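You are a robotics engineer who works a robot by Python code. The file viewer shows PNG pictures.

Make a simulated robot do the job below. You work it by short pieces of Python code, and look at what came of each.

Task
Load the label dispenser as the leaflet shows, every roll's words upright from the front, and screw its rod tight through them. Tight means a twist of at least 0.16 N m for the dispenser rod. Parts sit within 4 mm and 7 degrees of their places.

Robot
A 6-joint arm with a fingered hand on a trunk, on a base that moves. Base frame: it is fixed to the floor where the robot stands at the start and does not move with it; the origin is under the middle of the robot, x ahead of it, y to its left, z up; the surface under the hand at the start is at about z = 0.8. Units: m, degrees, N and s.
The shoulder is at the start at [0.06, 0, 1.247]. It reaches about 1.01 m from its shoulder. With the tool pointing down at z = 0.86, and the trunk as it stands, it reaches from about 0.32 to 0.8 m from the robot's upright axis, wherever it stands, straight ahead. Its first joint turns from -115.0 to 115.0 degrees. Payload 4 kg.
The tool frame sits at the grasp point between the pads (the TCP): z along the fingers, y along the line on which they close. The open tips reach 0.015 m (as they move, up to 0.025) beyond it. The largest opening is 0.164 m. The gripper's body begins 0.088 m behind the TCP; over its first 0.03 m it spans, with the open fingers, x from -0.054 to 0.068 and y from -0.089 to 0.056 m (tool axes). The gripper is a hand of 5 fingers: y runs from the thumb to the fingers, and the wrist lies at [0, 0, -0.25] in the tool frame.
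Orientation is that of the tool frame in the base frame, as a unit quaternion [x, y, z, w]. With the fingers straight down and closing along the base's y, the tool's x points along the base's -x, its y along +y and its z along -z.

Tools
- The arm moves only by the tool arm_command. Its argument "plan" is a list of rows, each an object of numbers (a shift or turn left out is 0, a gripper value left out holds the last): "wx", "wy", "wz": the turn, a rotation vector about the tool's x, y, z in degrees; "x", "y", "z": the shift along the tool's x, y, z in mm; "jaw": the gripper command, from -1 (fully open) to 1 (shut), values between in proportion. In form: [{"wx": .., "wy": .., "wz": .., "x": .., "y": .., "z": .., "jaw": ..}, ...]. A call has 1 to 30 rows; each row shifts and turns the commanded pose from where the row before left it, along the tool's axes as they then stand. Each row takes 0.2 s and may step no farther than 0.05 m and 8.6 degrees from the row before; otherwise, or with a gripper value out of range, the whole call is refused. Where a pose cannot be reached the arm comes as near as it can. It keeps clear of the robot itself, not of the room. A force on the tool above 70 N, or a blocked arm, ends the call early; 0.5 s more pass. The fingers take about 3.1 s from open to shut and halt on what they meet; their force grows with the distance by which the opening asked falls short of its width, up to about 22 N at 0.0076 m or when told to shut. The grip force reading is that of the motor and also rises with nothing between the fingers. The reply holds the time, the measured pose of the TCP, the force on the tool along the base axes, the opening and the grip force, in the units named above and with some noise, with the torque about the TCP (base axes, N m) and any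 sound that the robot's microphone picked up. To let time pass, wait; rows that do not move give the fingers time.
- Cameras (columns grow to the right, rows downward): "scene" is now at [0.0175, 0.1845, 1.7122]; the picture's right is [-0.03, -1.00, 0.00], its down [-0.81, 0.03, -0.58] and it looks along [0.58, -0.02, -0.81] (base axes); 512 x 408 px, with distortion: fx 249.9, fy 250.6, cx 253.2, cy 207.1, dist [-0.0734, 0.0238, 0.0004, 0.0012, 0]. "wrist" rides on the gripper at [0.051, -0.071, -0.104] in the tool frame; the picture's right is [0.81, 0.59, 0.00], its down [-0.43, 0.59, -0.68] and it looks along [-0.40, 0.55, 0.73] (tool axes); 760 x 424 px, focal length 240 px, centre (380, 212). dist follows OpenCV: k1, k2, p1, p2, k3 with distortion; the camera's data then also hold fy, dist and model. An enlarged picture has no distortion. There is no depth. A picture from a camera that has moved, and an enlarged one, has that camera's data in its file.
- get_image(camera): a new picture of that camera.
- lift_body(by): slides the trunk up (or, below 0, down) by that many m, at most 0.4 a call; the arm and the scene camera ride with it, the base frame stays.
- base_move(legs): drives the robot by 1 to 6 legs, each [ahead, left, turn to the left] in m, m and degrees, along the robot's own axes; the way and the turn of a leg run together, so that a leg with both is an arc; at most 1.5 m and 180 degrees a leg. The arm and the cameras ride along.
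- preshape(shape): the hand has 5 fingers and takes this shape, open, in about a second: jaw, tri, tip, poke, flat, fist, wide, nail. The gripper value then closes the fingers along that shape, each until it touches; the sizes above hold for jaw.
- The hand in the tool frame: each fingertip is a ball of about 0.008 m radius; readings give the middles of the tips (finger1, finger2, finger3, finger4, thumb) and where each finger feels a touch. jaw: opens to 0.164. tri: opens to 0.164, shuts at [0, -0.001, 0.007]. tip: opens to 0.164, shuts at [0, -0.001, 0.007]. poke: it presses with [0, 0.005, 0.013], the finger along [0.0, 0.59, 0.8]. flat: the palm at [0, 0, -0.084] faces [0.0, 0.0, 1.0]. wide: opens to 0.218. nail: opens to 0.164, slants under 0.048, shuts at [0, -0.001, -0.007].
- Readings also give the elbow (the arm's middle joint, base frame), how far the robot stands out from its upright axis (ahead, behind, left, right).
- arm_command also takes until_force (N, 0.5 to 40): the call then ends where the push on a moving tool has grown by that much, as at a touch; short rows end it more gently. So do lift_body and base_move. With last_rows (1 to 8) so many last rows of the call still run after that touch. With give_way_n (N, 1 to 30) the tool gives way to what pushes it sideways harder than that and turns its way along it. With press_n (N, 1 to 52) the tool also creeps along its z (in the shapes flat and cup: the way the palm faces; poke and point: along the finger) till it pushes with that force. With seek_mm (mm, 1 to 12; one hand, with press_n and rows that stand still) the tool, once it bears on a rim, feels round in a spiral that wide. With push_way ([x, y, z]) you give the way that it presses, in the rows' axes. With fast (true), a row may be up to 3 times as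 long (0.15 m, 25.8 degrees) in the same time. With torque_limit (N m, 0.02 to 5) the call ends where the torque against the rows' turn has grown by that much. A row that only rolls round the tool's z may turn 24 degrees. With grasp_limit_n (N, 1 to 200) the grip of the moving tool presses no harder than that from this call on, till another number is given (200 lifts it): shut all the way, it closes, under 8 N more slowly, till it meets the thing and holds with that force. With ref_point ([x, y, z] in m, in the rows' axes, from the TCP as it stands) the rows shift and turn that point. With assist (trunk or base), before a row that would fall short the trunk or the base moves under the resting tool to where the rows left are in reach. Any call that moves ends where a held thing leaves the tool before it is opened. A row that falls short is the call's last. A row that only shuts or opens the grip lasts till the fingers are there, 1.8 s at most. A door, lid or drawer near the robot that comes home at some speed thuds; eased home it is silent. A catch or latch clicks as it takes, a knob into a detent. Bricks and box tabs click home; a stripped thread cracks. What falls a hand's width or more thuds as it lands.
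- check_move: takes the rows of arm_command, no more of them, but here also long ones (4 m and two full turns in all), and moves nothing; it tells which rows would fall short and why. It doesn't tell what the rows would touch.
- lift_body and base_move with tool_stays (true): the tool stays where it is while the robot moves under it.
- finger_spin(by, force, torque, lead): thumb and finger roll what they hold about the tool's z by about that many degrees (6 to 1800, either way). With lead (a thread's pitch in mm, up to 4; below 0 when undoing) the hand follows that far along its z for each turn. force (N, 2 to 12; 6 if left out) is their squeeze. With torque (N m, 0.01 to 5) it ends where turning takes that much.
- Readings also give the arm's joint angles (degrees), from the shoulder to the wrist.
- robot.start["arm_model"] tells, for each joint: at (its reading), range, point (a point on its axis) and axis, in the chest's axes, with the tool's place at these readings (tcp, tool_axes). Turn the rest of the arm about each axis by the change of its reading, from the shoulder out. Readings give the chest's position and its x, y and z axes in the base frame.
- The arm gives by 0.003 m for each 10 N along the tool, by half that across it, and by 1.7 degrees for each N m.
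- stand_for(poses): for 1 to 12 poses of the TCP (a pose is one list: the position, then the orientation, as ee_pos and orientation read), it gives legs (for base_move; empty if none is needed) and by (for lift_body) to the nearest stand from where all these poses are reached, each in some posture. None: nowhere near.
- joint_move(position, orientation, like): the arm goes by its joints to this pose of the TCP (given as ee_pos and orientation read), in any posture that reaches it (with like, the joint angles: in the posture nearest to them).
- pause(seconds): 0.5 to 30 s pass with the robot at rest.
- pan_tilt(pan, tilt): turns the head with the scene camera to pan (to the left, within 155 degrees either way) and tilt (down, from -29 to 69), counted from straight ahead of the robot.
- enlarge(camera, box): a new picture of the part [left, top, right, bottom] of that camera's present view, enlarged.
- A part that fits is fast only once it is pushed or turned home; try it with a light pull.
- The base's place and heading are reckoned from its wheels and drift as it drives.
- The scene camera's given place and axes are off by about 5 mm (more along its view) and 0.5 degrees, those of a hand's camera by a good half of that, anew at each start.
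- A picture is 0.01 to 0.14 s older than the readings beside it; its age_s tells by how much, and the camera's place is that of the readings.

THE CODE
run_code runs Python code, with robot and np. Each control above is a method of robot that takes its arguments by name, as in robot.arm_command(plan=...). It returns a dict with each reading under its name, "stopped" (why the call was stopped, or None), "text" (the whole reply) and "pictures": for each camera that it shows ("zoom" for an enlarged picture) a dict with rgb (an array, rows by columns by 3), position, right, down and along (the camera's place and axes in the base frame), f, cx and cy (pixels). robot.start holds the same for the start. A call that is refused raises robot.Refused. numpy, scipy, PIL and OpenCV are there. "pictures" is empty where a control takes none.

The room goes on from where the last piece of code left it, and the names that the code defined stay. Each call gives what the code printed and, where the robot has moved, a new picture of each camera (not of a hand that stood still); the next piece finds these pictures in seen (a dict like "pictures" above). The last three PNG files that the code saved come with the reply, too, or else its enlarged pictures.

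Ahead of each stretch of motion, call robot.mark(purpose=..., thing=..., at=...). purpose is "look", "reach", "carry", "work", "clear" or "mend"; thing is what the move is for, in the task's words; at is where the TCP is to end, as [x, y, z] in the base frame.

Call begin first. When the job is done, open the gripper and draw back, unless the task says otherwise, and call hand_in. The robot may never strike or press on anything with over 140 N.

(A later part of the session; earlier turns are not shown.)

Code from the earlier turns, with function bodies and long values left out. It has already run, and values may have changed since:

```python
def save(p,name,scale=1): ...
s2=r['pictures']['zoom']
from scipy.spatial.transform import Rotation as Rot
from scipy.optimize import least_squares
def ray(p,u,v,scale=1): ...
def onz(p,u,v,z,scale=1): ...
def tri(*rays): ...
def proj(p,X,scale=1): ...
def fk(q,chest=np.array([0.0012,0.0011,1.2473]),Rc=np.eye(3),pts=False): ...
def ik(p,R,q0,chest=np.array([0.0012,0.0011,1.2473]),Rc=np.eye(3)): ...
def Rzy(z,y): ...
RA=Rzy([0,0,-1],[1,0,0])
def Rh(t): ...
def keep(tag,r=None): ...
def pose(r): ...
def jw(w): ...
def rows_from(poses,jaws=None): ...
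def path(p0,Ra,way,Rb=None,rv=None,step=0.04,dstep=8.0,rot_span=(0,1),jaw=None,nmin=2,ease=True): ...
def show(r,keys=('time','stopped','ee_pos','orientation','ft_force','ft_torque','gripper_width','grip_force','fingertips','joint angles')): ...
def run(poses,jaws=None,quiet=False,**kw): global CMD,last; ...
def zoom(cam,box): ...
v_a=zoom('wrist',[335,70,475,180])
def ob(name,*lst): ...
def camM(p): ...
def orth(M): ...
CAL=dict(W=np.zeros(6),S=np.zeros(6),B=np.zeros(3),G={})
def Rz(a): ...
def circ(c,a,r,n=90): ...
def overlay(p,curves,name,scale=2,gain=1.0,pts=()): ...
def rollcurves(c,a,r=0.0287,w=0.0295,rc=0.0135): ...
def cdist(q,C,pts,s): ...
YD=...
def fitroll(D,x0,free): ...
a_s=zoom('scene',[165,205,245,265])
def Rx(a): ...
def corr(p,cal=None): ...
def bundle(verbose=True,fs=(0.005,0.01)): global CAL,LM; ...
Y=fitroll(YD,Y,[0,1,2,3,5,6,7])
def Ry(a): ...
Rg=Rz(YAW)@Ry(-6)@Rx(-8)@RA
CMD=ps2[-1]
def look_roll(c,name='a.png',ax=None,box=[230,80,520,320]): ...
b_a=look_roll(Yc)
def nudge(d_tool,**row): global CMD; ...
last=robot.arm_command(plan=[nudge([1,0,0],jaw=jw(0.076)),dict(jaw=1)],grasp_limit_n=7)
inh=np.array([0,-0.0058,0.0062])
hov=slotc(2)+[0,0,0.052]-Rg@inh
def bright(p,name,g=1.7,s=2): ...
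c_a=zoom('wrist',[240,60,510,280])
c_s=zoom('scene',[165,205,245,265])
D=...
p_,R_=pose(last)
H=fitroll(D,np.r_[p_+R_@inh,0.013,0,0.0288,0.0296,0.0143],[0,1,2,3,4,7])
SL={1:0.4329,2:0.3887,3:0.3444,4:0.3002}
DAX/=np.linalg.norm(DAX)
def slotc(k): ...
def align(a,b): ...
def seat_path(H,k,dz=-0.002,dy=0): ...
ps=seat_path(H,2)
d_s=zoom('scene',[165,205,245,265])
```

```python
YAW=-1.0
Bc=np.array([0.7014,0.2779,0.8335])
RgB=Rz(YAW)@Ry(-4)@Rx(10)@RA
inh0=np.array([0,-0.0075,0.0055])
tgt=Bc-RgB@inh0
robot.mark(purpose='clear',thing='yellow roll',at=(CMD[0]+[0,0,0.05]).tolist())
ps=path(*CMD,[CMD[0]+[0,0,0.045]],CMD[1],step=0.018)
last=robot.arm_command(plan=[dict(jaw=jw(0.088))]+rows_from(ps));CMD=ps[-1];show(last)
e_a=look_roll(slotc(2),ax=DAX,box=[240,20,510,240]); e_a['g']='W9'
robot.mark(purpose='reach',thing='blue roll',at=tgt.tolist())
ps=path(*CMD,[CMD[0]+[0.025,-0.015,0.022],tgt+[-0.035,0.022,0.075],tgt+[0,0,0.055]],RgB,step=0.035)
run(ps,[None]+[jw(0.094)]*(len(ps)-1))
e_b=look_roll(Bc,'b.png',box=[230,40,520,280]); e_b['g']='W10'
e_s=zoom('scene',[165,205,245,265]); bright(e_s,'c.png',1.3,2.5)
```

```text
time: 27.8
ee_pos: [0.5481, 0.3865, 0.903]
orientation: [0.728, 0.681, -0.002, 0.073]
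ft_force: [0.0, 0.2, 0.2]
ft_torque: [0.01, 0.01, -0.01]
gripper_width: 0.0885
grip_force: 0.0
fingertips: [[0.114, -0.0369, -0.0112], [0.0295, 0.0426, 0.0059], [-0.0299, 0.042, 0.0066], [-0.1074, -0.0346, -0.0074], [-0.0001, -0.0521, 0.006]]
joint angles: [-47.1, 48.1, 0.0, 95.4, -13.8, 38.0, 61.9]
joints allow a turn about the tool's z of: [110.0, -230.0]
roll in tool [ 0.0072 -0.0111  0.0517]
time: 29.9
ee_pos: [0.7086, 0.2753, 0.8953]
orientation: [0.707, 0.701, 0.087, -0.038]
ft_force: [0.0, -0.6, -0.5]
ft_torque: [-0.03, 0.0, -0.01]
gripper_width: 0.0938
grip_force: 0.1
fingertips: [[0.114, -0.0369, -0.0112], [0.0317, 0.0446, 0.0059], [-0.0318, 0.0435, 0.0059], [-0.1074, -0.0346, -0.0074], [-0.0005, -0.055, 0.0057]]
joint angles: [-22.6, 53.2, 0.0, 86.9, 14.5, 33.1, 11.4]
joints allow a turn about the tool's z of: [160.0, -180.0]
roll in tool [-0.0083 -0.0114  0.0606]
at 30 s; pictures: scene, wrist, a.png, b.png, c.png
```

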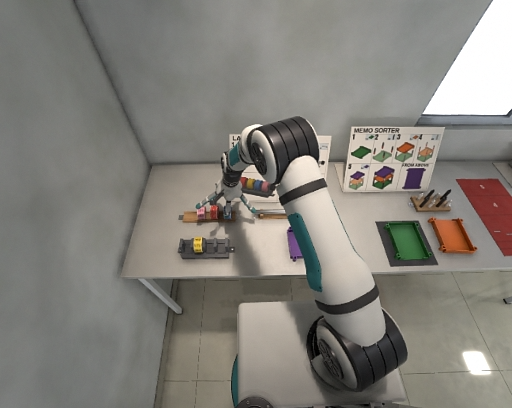

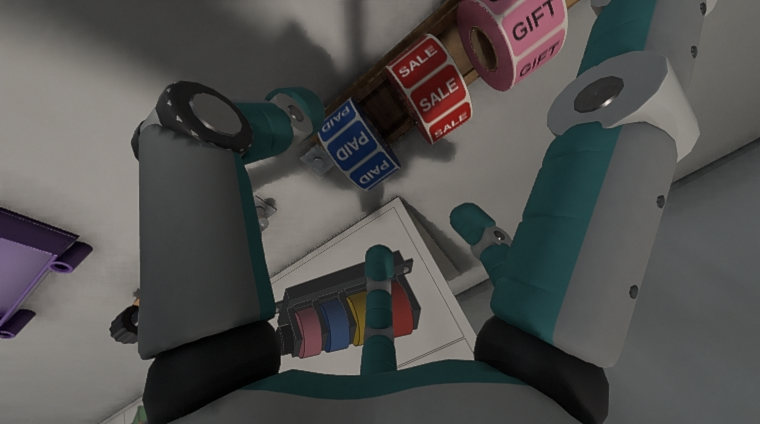

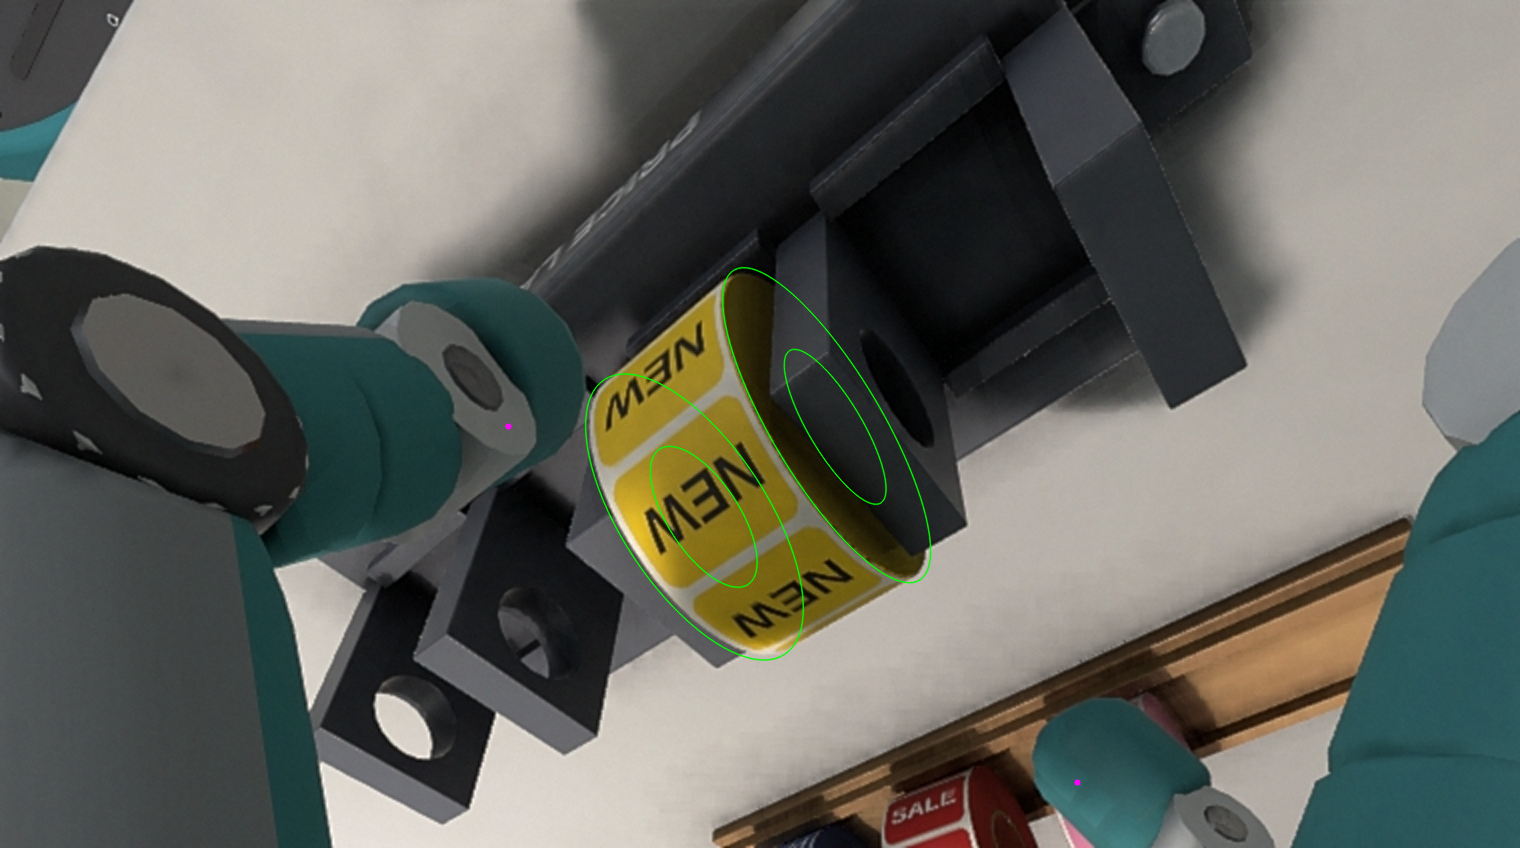

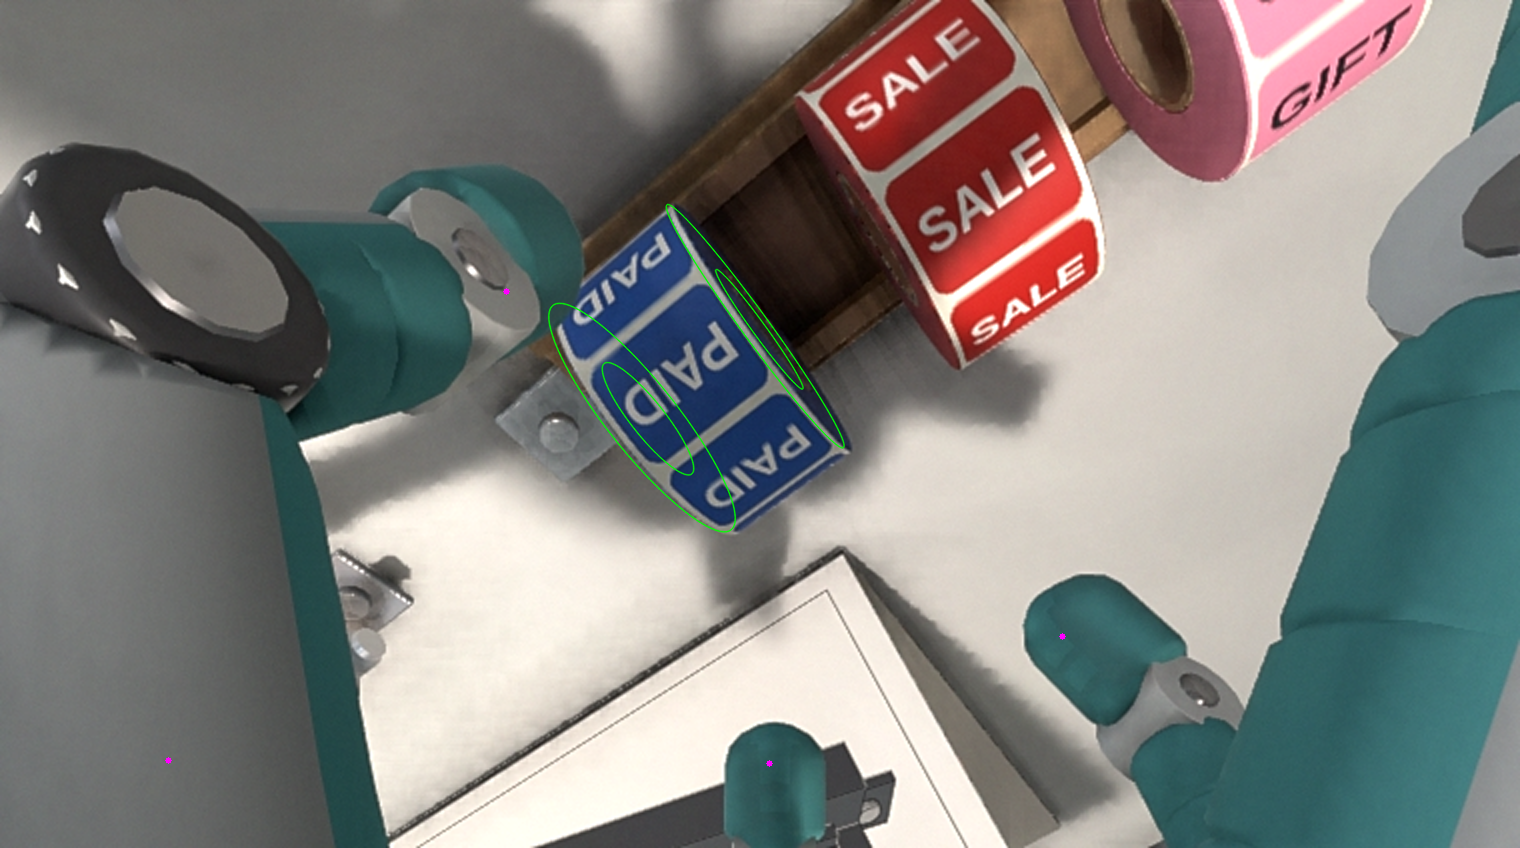

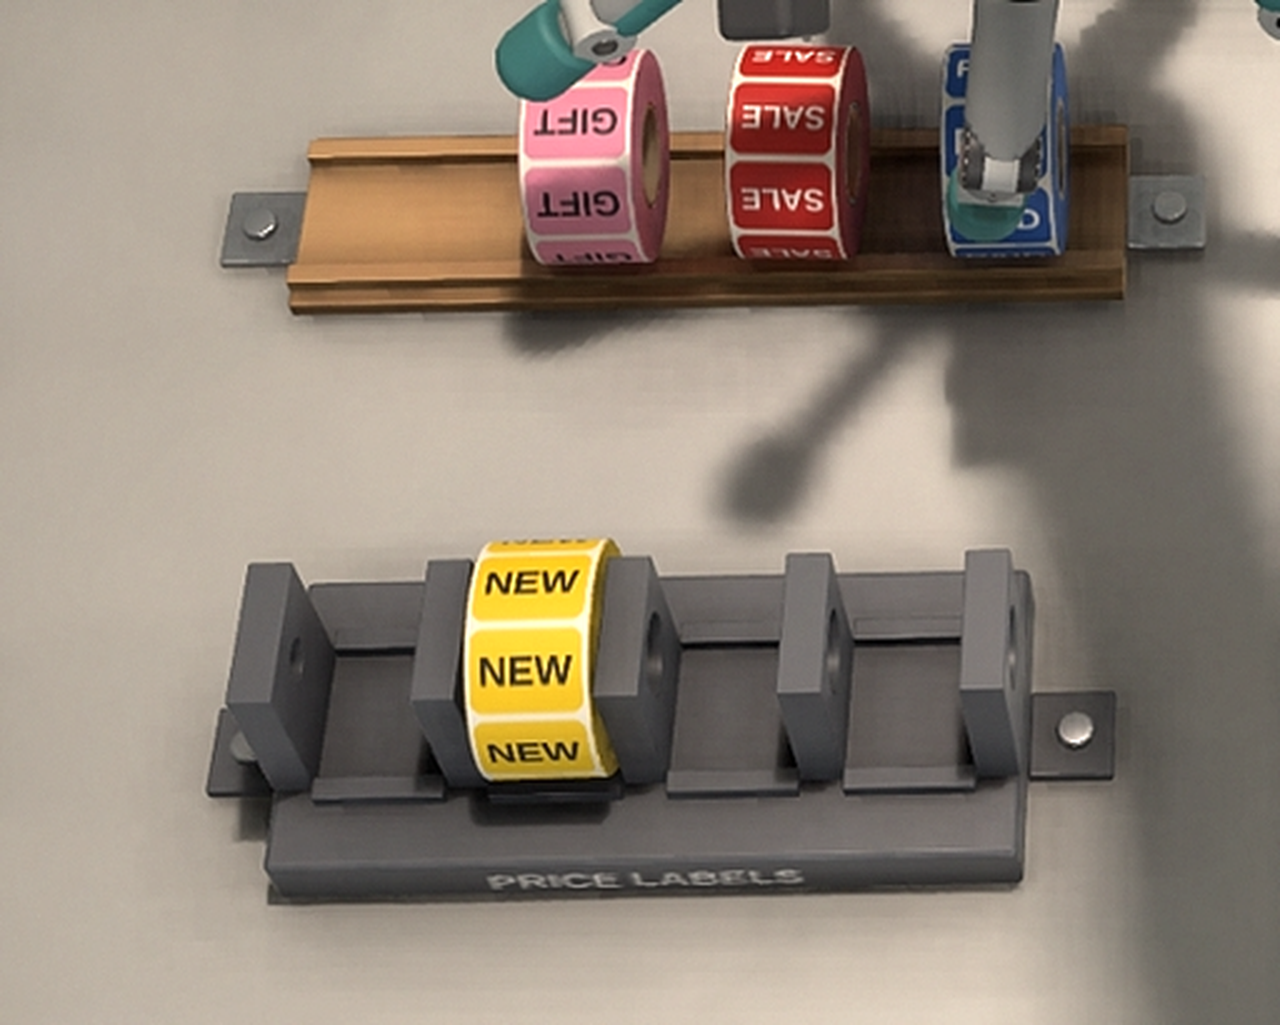

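```python
e_s['g']='S10'
for n,u,v in [('w1fl',1246,365),('w1fr',1171,408),('w1nl',1141,123),('w1nr',1056,187),('w2fl',966,524),('w2fr',912,555),('w2nl',828,353),('w2nr',772,396),('w3fr',717,667),('w3nr',567,544),('w4fl',597,735),('w4fr',564,754),('w4nl',449,629),('w4nr',415,657),('w5fl',469,808),('w5fr',443,824),('w5nl',322,727)]: ob(n,(e_a,u,v,2))
ob('w1nl',(s2,121,482,2.5),(t_b,128,497,2.5));ob('w1nr',(s2,167,480,2.5),(t_b,176,496,2.5))
ob('w3fr',(s2,584,328,2.5),(t_b,611,328,2.5));ob('w3nr',(s2,570,472,2.5),(t_b,597,487,2.5))
ob('w4fl',(s2,732,325,2.5),(t_b,768,325,2.5));ob('w4fr',(s2,779,324,2.5),(t_b,817,324,2.5));ob('w4nl',(s2,722,469,2.5),(t_b,757,485,2.5));ob('w4nr',(s2,770,468,2.5),(t_b,807,484,2.5))
for n,u,v in [('tbR',558,434),('ttRn',497,420),('ttRf',565,481),('leaf',842,553),('rbL',354,604),('rodtip',369,648)]: ob(n,(e_b,u,v,2))
for n,u,v in [('tbL',259,224),('tbR',1170,206),('dbR',1075,728),('w5fr',1009,549),('w1fl',248,564)]: ob(n,(e_s,u,v,2.5))
bundle()
BD=[(e_b,2,0,[(671,207),(700,262),(770,365),(840,448),(848,440),(790,340),(730,265)]),(e_b,2,1,[(558,335),(590,400),(650,475),(720,531)]),
    (v_a,2,0,[(512,347),(507,400),(545,490),(600,585),(665,662),(700,678),(710,640),(680,560),(620,455),(555,372)]),(v_a,2,1,[(353,470),(360,530),(400,620),(460,705),(530,764)])]
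B=fitroll(BD,np.r_[Bc,0.016,0,0.0288,0.0296,0.0143],[0,1,2,3,5,6]);print(B)
RD=[(e_b,2,1,[(800,92),(840,145),(900,245),(955,355),(920,325),(860,245),(810,140)]),(e_b,2,0,[(1000,20),(1050,95),(1090,185),(1105,255)]),
    (v_a,2,1,[(656,255),(680,335),(730,435),(790,530),(840,580)]),(v_a,2,0,[(833,120),(870,200),(930,320),(1000,445),(1026,470),(960,330),(880,185)])]
Rr=fitroll(RD,np.r_[Bc+[0.001,0.056,0],0.016,0,0.0288,0.0296,0.0143],[0,1,2,3]);print(Rr)
Y=fitroll(YD,Y,[0,1,2,3,5,6,7]);print(Y)
```

```text
cost 112.68940202012433 W [ 0.336  -2.8719  0.443 ] [-0.0433  0.1874 -0.0093] sd [0.9455 1.3573 1.3643]
S [-4.2916 -3.5862 -6.2148] [-0.1462  0.1346  0.3179]
B [-0.7217 -0.4159  0.461 ] {'W': np.float64(0.002920961936055751), 'S': np.float64(-0.013490793202830661)} [2.5435 6.3041]
blueR [0.7014 0.2622 0.8346] sd [0.7 0.8 1.7] max (0.4, 'W1')
dbR [0.5413 0.2593 0.8037] sd [0.9 0.8 1.6] max (1.0, 'W0')
h5 [0.5411 0.2713 0.851 ] sd [0.8 0.9 1.6] max (0.4, 'S0')
leaf [0.7831 0.2661 0.8032] sd [0.6 0.6 1.6] max (0.6, 'W1')
rbL [0.7007 0.157  0.8022] sd [0.7 0.9 1.8] max (1.2, 'S0')
rodtip [0.7012 0.172  0.8311] sd [0.6 0.7 1.7] max (0.9, 'W10')
rtLn [0.689  0.1676 0.8005] sd [0.6 0.7 1.7] max (0.6, 'S0')
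tbL [0.7048 0.4898 0.8042] sd [1.  0.8 1.6] max (0.5, 'W2')
tbR [0.7013 0.2343 0.8034] sd [0.6 0.7 1.6] max (0.5, 'S2')
ttLf [0.7164 0.4992 0.8028] sd [1.  0.8 1.7] max (0.6, 'S6')
ttLn [0.6935 0.4995 0.8015] sd [1.  0.8 1.7] max (0.3, 'S0')
ttRf [0.7127 0.2251 0.8016] sd [0.6 0.7 1.6] max (1.0, 'S0')
ttRn [0.6897 0.2254 0.8013] sd [0.6 0.7 1.6] max (0.8, 'S0')
w1fl [0.5626 0.4586 0.8664] sd [1.1 0.9 1.6] max (0.3, 'S10')
w1fr [0.5629 0.4481 0.866 ] sd [1.1 0.9 1.8] max (0.3, 'S6')
w1nl [0.526  0.4594 0.8647] sd [1.3 0.9 2.2] max (0.2, 'S1')
w1nr [0.5251 0.4487 0.8666] sd [1.2 0.9 2. ] max (0.2, 'S1')
w2fl [0.5617 0.4143 0.8669] sd [1.  0.8 1.6] max (0.3, 'S1')
w2fr [0.5616 0.404  0.8669] sd [1.  0.8 1.6] max (0.3, 'S1')
w2nl [0.5245 0.4146 0.8666] sd [1.  0.9 1.7] max (0.2, 'S1')
w2nr [0.5245 0.4042 0.8662] sd [1.  0.9 1.6] max (0.3, 'S6')
w3fr [0.5611 0.3597 0.8668] sd [0.9 0.8 1.6] max (0.2, 'S1')
w3nr [0.5236 0.36   0.8664] sd [0.9 0.9 1.6] max (0.1, 'S0')
w4fl [0.5604 0.326  0.867 ] sd [0.9 0.8 1.6] max (0.1, 'W9')
w4fr [0.5603 0.3155 0.867 ] sd [0.9 0.8 1.6] max (0.1, 'S1')
w4nl [0.5232 0.3265 0.8657] sd [0.9 0.9 1.6] max (0.4, 'S0')
w4nr [0.523  0.3158 0.8664] sd [0.9 0.9 1.6] max (0.3, 'S1')
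w5fl [0.5598 0.2818 0.8671] sd [0.8 0.8 1.6] max (0.8, 'W0')
w5fr [0.5598 0.2712 0.8668] sd [0.8 0.8 1.6] max (0.7, 'W7')
w5nl [0.5226 0.2823 0.8669] sd [0.8 0.9 1.6] max (1.6, 'W0')
w5nr [0.5218 0.2712 0.8678] sd [0.9 0.9 1.7] max (1.2, 'W0')
yelR [0.703  0.4315 0.8351] sd [1.2 0.9 2.2] max (1.0, 'S2')
rms 0.21
[0.7013 0.2782 0.8357 0.0103 0.     0.029  0.0288 0.0143]
rms 0.68
[0.6997 0.3344 0.8373 0.0345 0.     0.0288 0.0296 0.0143]
rms 0.57
[0.7038 0.4464 0.8347 0.0128 0.     0.0288 0.0296 0.0146]
at 30 s; pictures: none, as the robot has not moved
```

```python
Bc=np.array([0.7015,0.2779,0.835])
inh0=np.array([0,-0.0072,0.0052])
tgt=Bc-RgB@inh0
robot.mark(purpose='reach',thing='blue roll',at=tgt.tolist())
ps=path(*CMD,[tgt],RgB,step=0.016)
run(ps,[None]*(len(ps)-1)+[jw(0.088)])
f_a=look_roll(Bc)
```

```text
time: 31.3
ee_pos: [0.7086, 0.276, 0.8408]
orientation: [0.708, 0.7, 0.087, -0.037]
ft_force: [0.0, 0.0, 0.6]
ft_torque: [-0.01, -0.02, -0.02]
gripper_width: 0.0857
grip_force: 0.1
fingertips: [[0.11, -0.0354, -0.0087], [0.0303, 0.0405, 0.0073], [-0.0301, 0.0413, 0.0075], [-0.1104, -0.0358, -0.0091], [-0.001, -0.0516, 0.0069]]
joint angles: [-22.7, 59.8, 0.0, 84.0, 16.0, 29.4, 9.7]
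joints allow a turn about the tool's z of: [160.0, -180.0]
roll in tool [ 0.0008 -0.0075  0.0055]
at 31 s; pictures: scene, wrist, a.png
```

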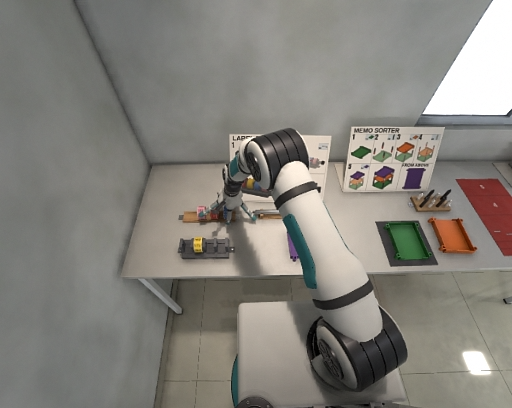

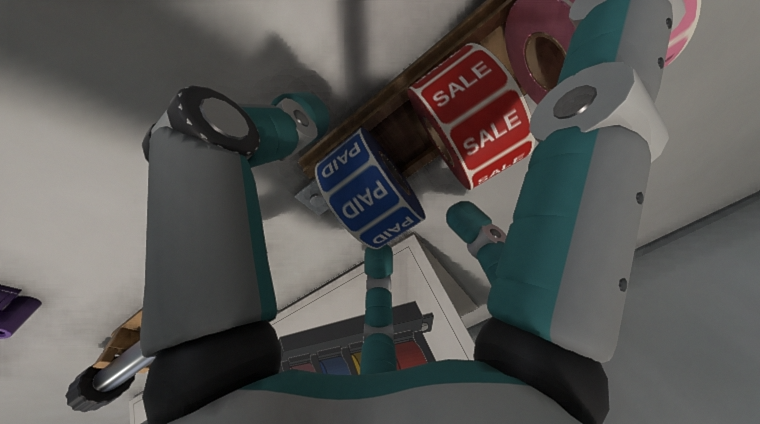

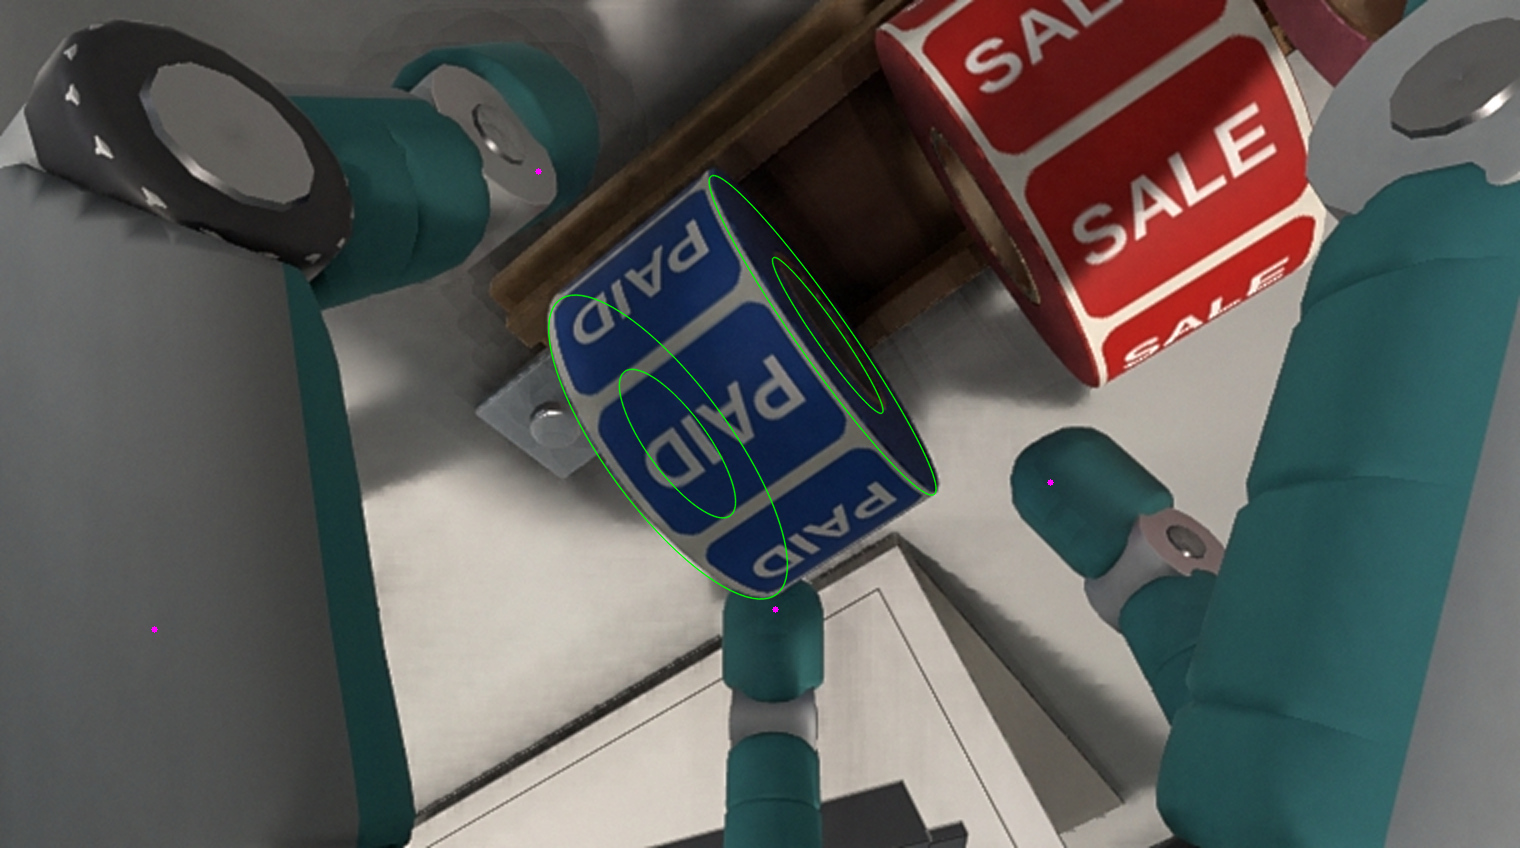

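```python
SL={1:0.4315,2:0.3872,3:0.3429,4:0.2987}
DAX=np.array([0.017,1,0]);DAX/=np.linalg.norm(DAX)
def slotc(k): return np.array([0.5431+0.017*(SL[k]-0.41),SL[k],0.850])
def gripped(r):
    t=[l for l in r['text'].split('\n') if l.startswith('touch')]
    return bool(t) and t[0].count('[')>=4 and 0.05<r['gripper_width']<0.063
robot.mark(purpose='reach',thing='blue roll',at=tgt.tolist())
last=robot.arm_command(plan=[nudge([0.7,0,0.3],jaw=jw(0.076)),dict(jaw=1)],grasp_limit_n=7); show(last)
if gripped(last):
    inh=np.array([0.0005,-0.007,0.007]);Rg=RgB
    hov=slotc(3)+[0,0,0.052]-Rg@inh
    robot.mark(purpose='carry',thing='blue roll',at=(slotc(3)-Rg@inh).tolist())
    ps=path(*CMD,[CMD[0]+[0,0,0.028],CMD[0]+[-0.022,0.006,0.068],hov+[0.05,-0.016,0.014],hov],Rg,step=0.024)
    run(ps)
g_a=zoom('wrist',[240,60,510,280]); g_a['g']='W11'; bright(g_a,'a.png')
g_s=zoom('scene',[165,205,245,265]); g_s['g']='S11'; bright(g_s,'b.png',1.3,2.5)
```

```text
time: 33.8
ee_pos: [0.709, 0.2769, 0.8394]
orientation: [0.708, 0.7, 0.087, -0.037]
ft_force: [0.7, -0.1, 0.6]
ft_torque: [0.0, 0.02, 0.03]
gripper_width: 0.0584
grip_force: 6.7
fingertips: [[0.1051, -0.0344, -0.0032], [0.0201, 0.0265, 0.0062], [-0.0225, 0.0278, 0.0072], [-0.1039, -0.034, -0.0028], [-0.0001, -0.0391, 0.0057]]
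touch: [-, [0.0137, 0.0235, 0.0057], [-0.0173, 0.0236, 0.0066], -, [0.0, -0.0338, 0.0045]]
joint angles: [-22.8, 59.9, 0.0, 83.9, 16.0, 29.4, 9.9]
joints allow a turn about the tool's z of: [160.0, -180.0]
time: 36.6
ee_pos: [0.5492, 0.3403, 0.908]
orientation: [0.708, 0.7, 0.087, -0.037]
ft_force: [-0.2, -0.5, -1.1]
ft_torque: [-0.02, -0.03, -0.01]
gripper_width: 0.0571
grip_force: 7.5
fingertips: [[0.0947, -0.0312, 0.0025], [0.0184, 0.0259, 0.0062], [-0.0213, 0.0295, 0.0073], [-0.0964, -0.0316, 0.0014], [0.0005, -0.038, 0.0062]]
touch: [-, [0.0123, 0.0261, 0.0048], [-0.0186, 0.0239, 0.007], -, [-0.0002, -0.0321, 0.0045]]
joint angles: [-37.1, 40.3, 0.0, 110.8, 16.4, 20.2, 22.6]
joints allow a turn about the tool's z of: [150.0, -190.0]
at 37 s; pictures: scene, wrist, a.png, b.png
```

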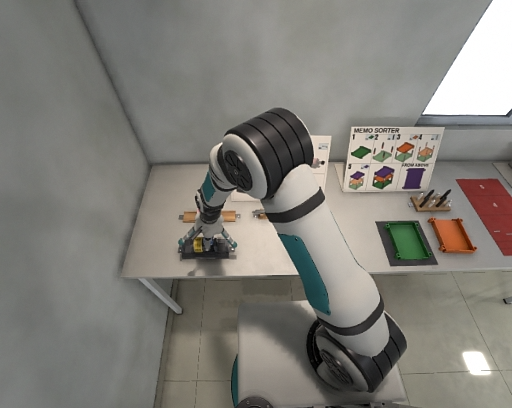

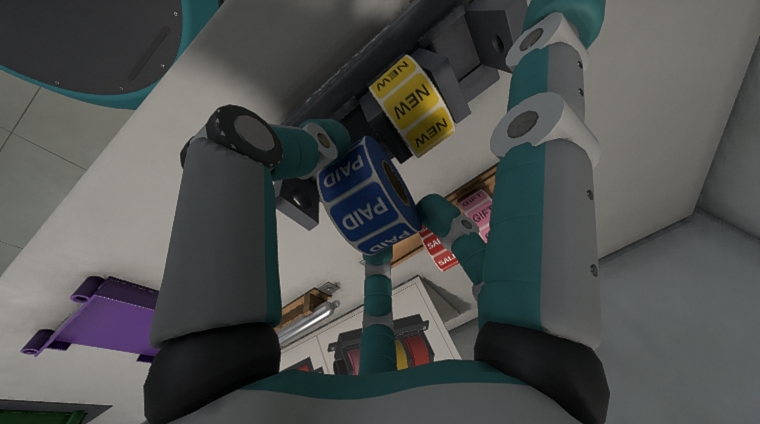

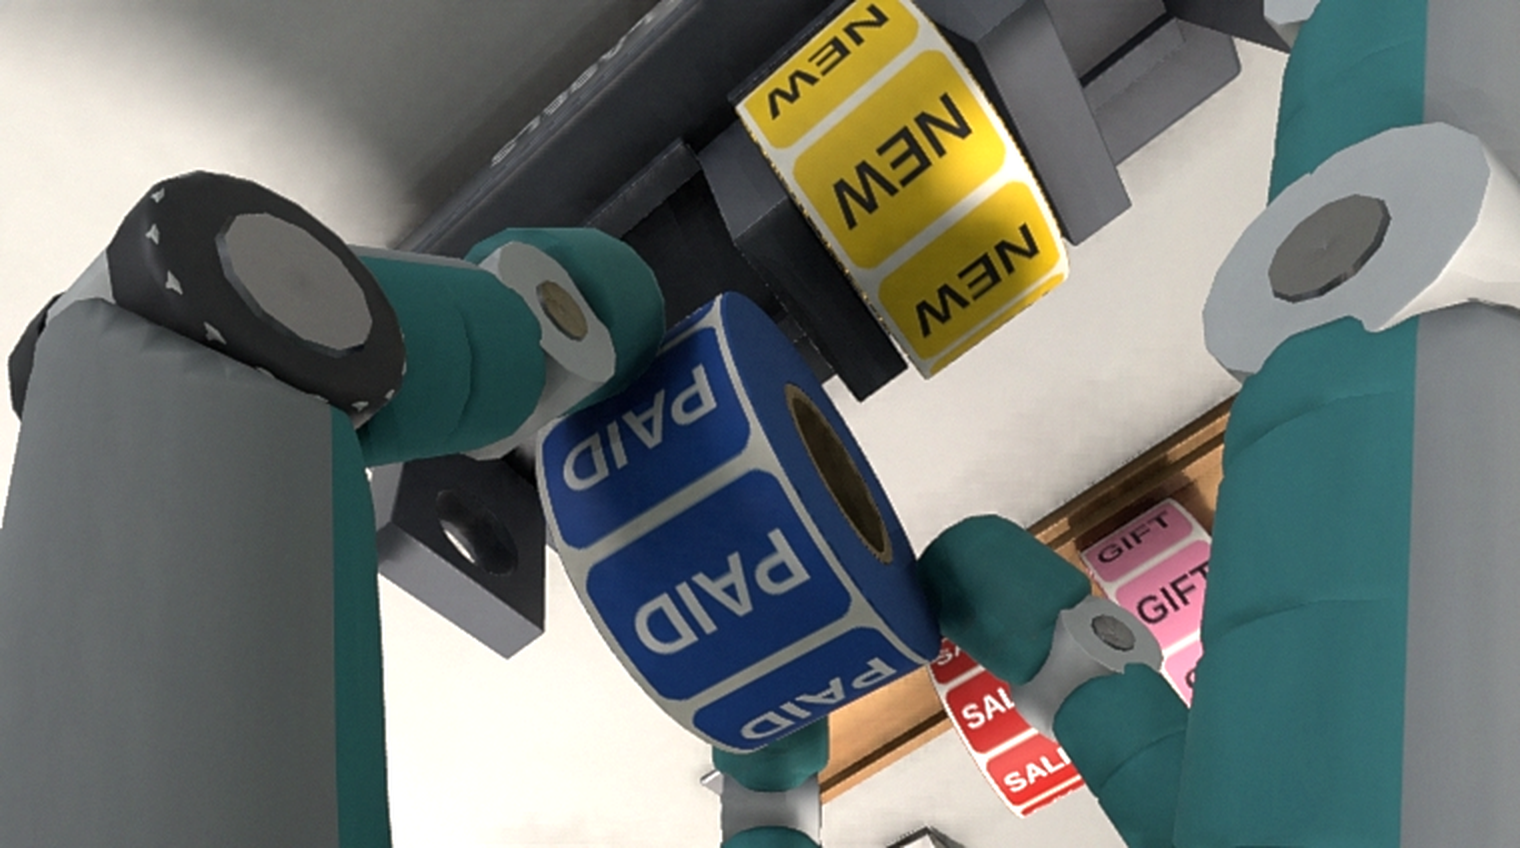

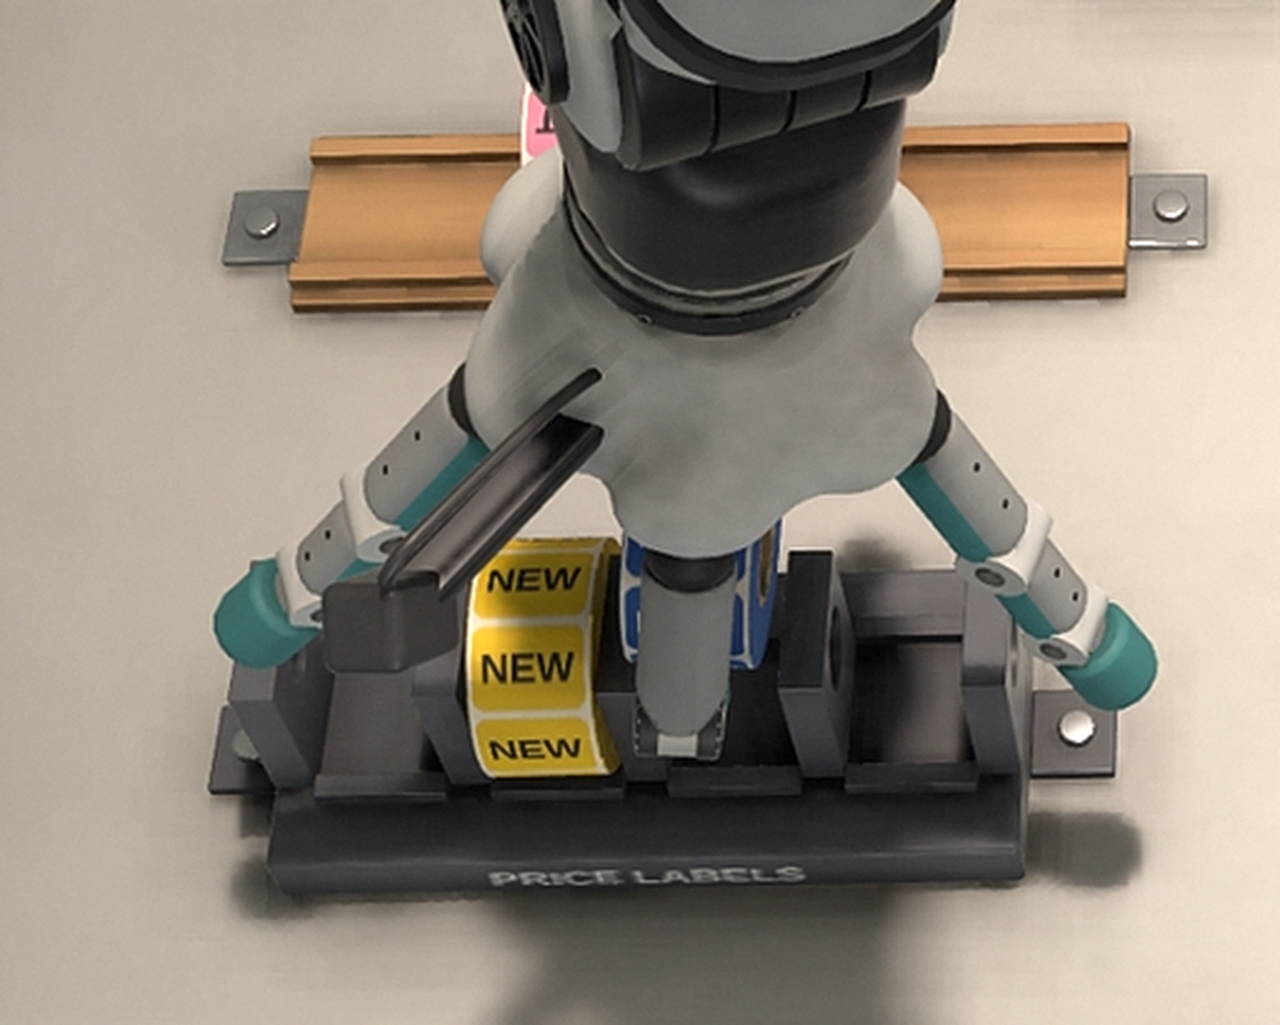

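```python
def locate(p,pts,s=2):
    g=p['g']
    def f(e):
        CAL['G'][g]=e;q=corr(p);P=np.array([LM[n] for n,_,_ in pts]);D=(P-q['position'])@q['along']
        res=(proj(q,P,s)-np.array([[u,v] for _,u,v in pts]))/s/q['f']*D[:,None]*1000
        return np.r_[res.ravel()/0.25,e[:3]/0.0007,e[3:]/0.002]
    r=least_squares(f,np.zeros(6),x_scale=0.001,loss='soft_l1');CAL['G'][g]=r.x
    print('offset',r.x[:3]*1000,np.degrees(r.x[3:]),'res',(r.fun[:-6]*0.25).round(1))
    for n,u,v in pts: ob(n,(p,u,v,s))
locate(g_a,[('w3fr',860,402),('w3nr',735,243),('w2fl',1130,205),('w2fr',1074,244),('w5fl',544,631),('w5fr',507,659),('w5nl',388,523)])
D=[(g_a,2,0,[(728,291),(720,305),(730,360),(765,440),(815,525),(870,603),(922,658),(940,648),(905,540),(860,455),(810,370),(760,308)]),
   (g_a,2,1,[(540,440),(537,475),(555,545),(595,620),(650,695),(705,742),(735,752)]),(g_a,2,2,[(790,384),(800,440),(845,515),(886,562),(880,510),(840,435)])]
p_,R_=pose(last)
H=fitroll(D,np.r_[p_+R_@inh,0.013,0,0.0288,0.0296,0.0143],[0,1,2,3,4,7]);print(H,R_.T@(H[:3]-p_),np.degrees(H[3:5]))
overlay(g_a,rollcurves(H[:3],[H[3],1,H[4]],*H[5:])+rollcurves(slotc(2),DAX,0.0288,0.0296)[:2],'a.png',gain=1.7,pts=[LM[n] for n in LM if n[0]=='w']);
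ps=seat_path(H,3,dz=-0.0015);print(ps[-1][0]);print([ (ps[-1][0]+ps[-1][1]@np.array(t)).round(4) for t in last['fingertips']])
```

```text
offset [ 0.9444 -0.6465 -0.7084] [-0.0238 -0.042   0.0233] res [-0.1  0.1 -0.4 -0.2 -0.1  0.   0.1  0.1  0.   0.2  0.  -0.   0.7 -0.1]
rms 0.29
[0.5436 0.3408 0.9038 0.0599 0.0831 0.0288 0.0296 0.0142] [-0.0003 -0.0058  0.0038] [3.4314 4.7633]
[0.5467 0.3438 0.8539]
[array([0.5123, 0.4374, 0.8579]), array([0.5723, 0.3635, 0.8511]), array([0.5774, 0.3242, 0.8467]), array([0.5189, 0.2471, 0.8415]), array([0.5092, 0.3438, 0.8452])]
at 37 s; pictures: a.png
```

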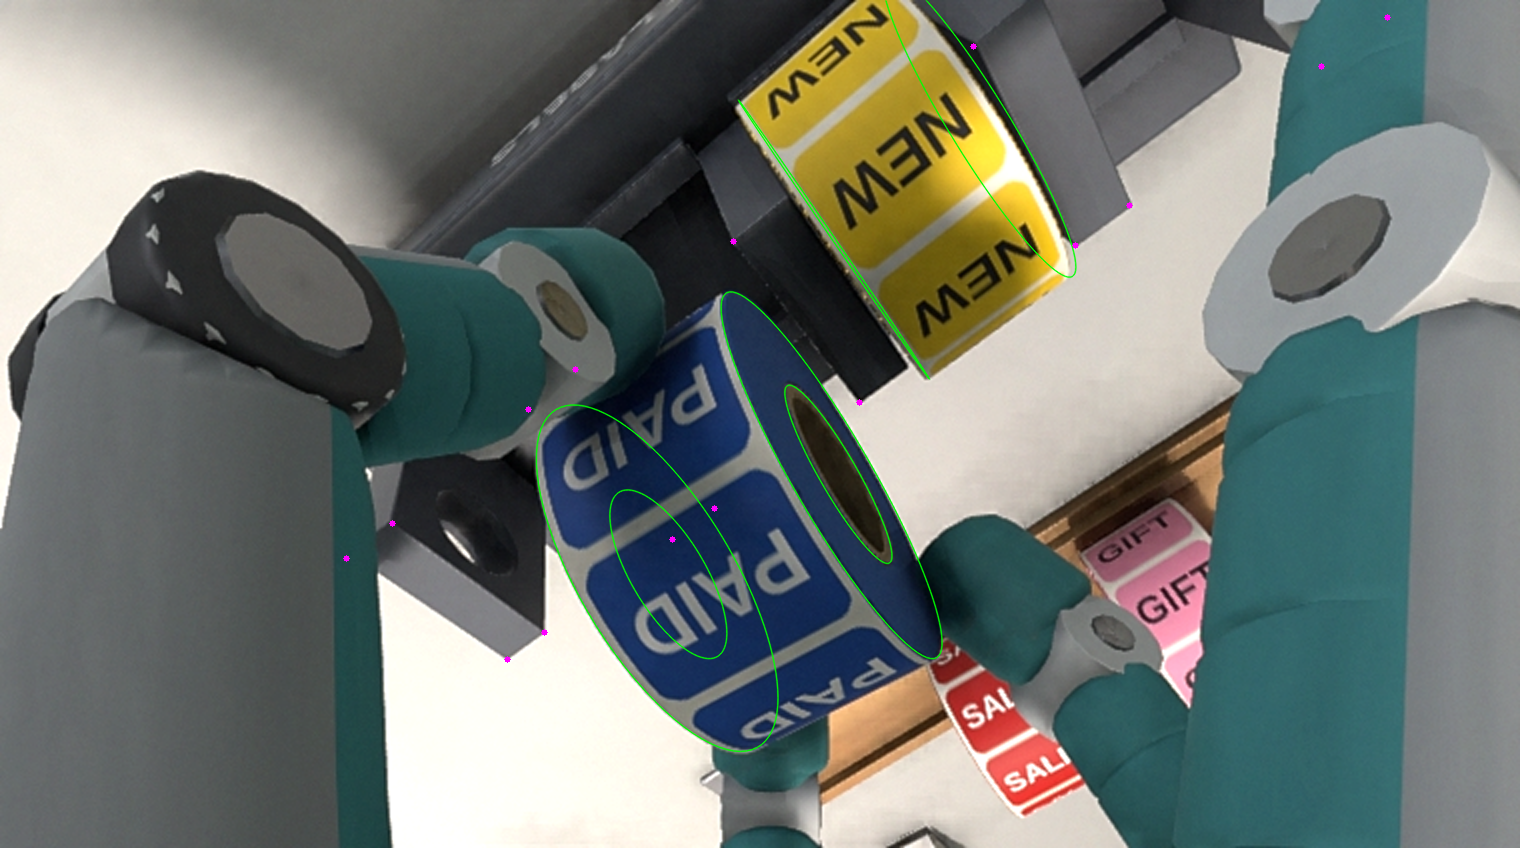

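```python
ps=seat_path(H,3,dz=-0.002,dy=-0.0003)
robot.mark(purpose='carry',thing='blue roll',at=ps[-1][0].tolist())
run(ps,until_force=2.5)
print(ps[-1][0])
h_a=look_roll(slotc(3),ax=DAX,box=[240,60,510,280])
h_s=zoom('scene',[165,205,245,265]); bright(h_s,'b.png',1.3,2.5)
```

```text
time: 39.6
ee_pos: [0.5485, 0.3432, 0.8523]
orientation: [0.694, 0.718, 0.058, -0.011]
ft_force: [0.3, -0.9, -0.9]
ft_torque: [-0.01, -0.03, 0.02]
gripper_width: 0.0576
grip_force: 6.9
fingertips: [[0.0947, -0.0312, 0.0025], [0.0184, 0.0259, 0.0062], [-0.0213, 0.0295, 0.0073], [-0.0983, -0.0323, 0.0014], [0.0005, -0.038, 0.0062]]
touch: [-, [0.0116, 0.0263, 0.0046], [-0.0181, 0.0251, 0.0068], -, [-0.0005, -0.0323, 0.005]]
joint angles: [-39.0, 48.8, 0.0, 105.5, 6.5, 19.2, 31.0]
joints allow a turn about the tool's z of: [140.0, -200.0]
[0.5467 0.3435 0.8534]
roll in tool [-0.0003 -0.0067  0.0018]
at 40 s; pictures: scene, wrist, a.png, b.png
```

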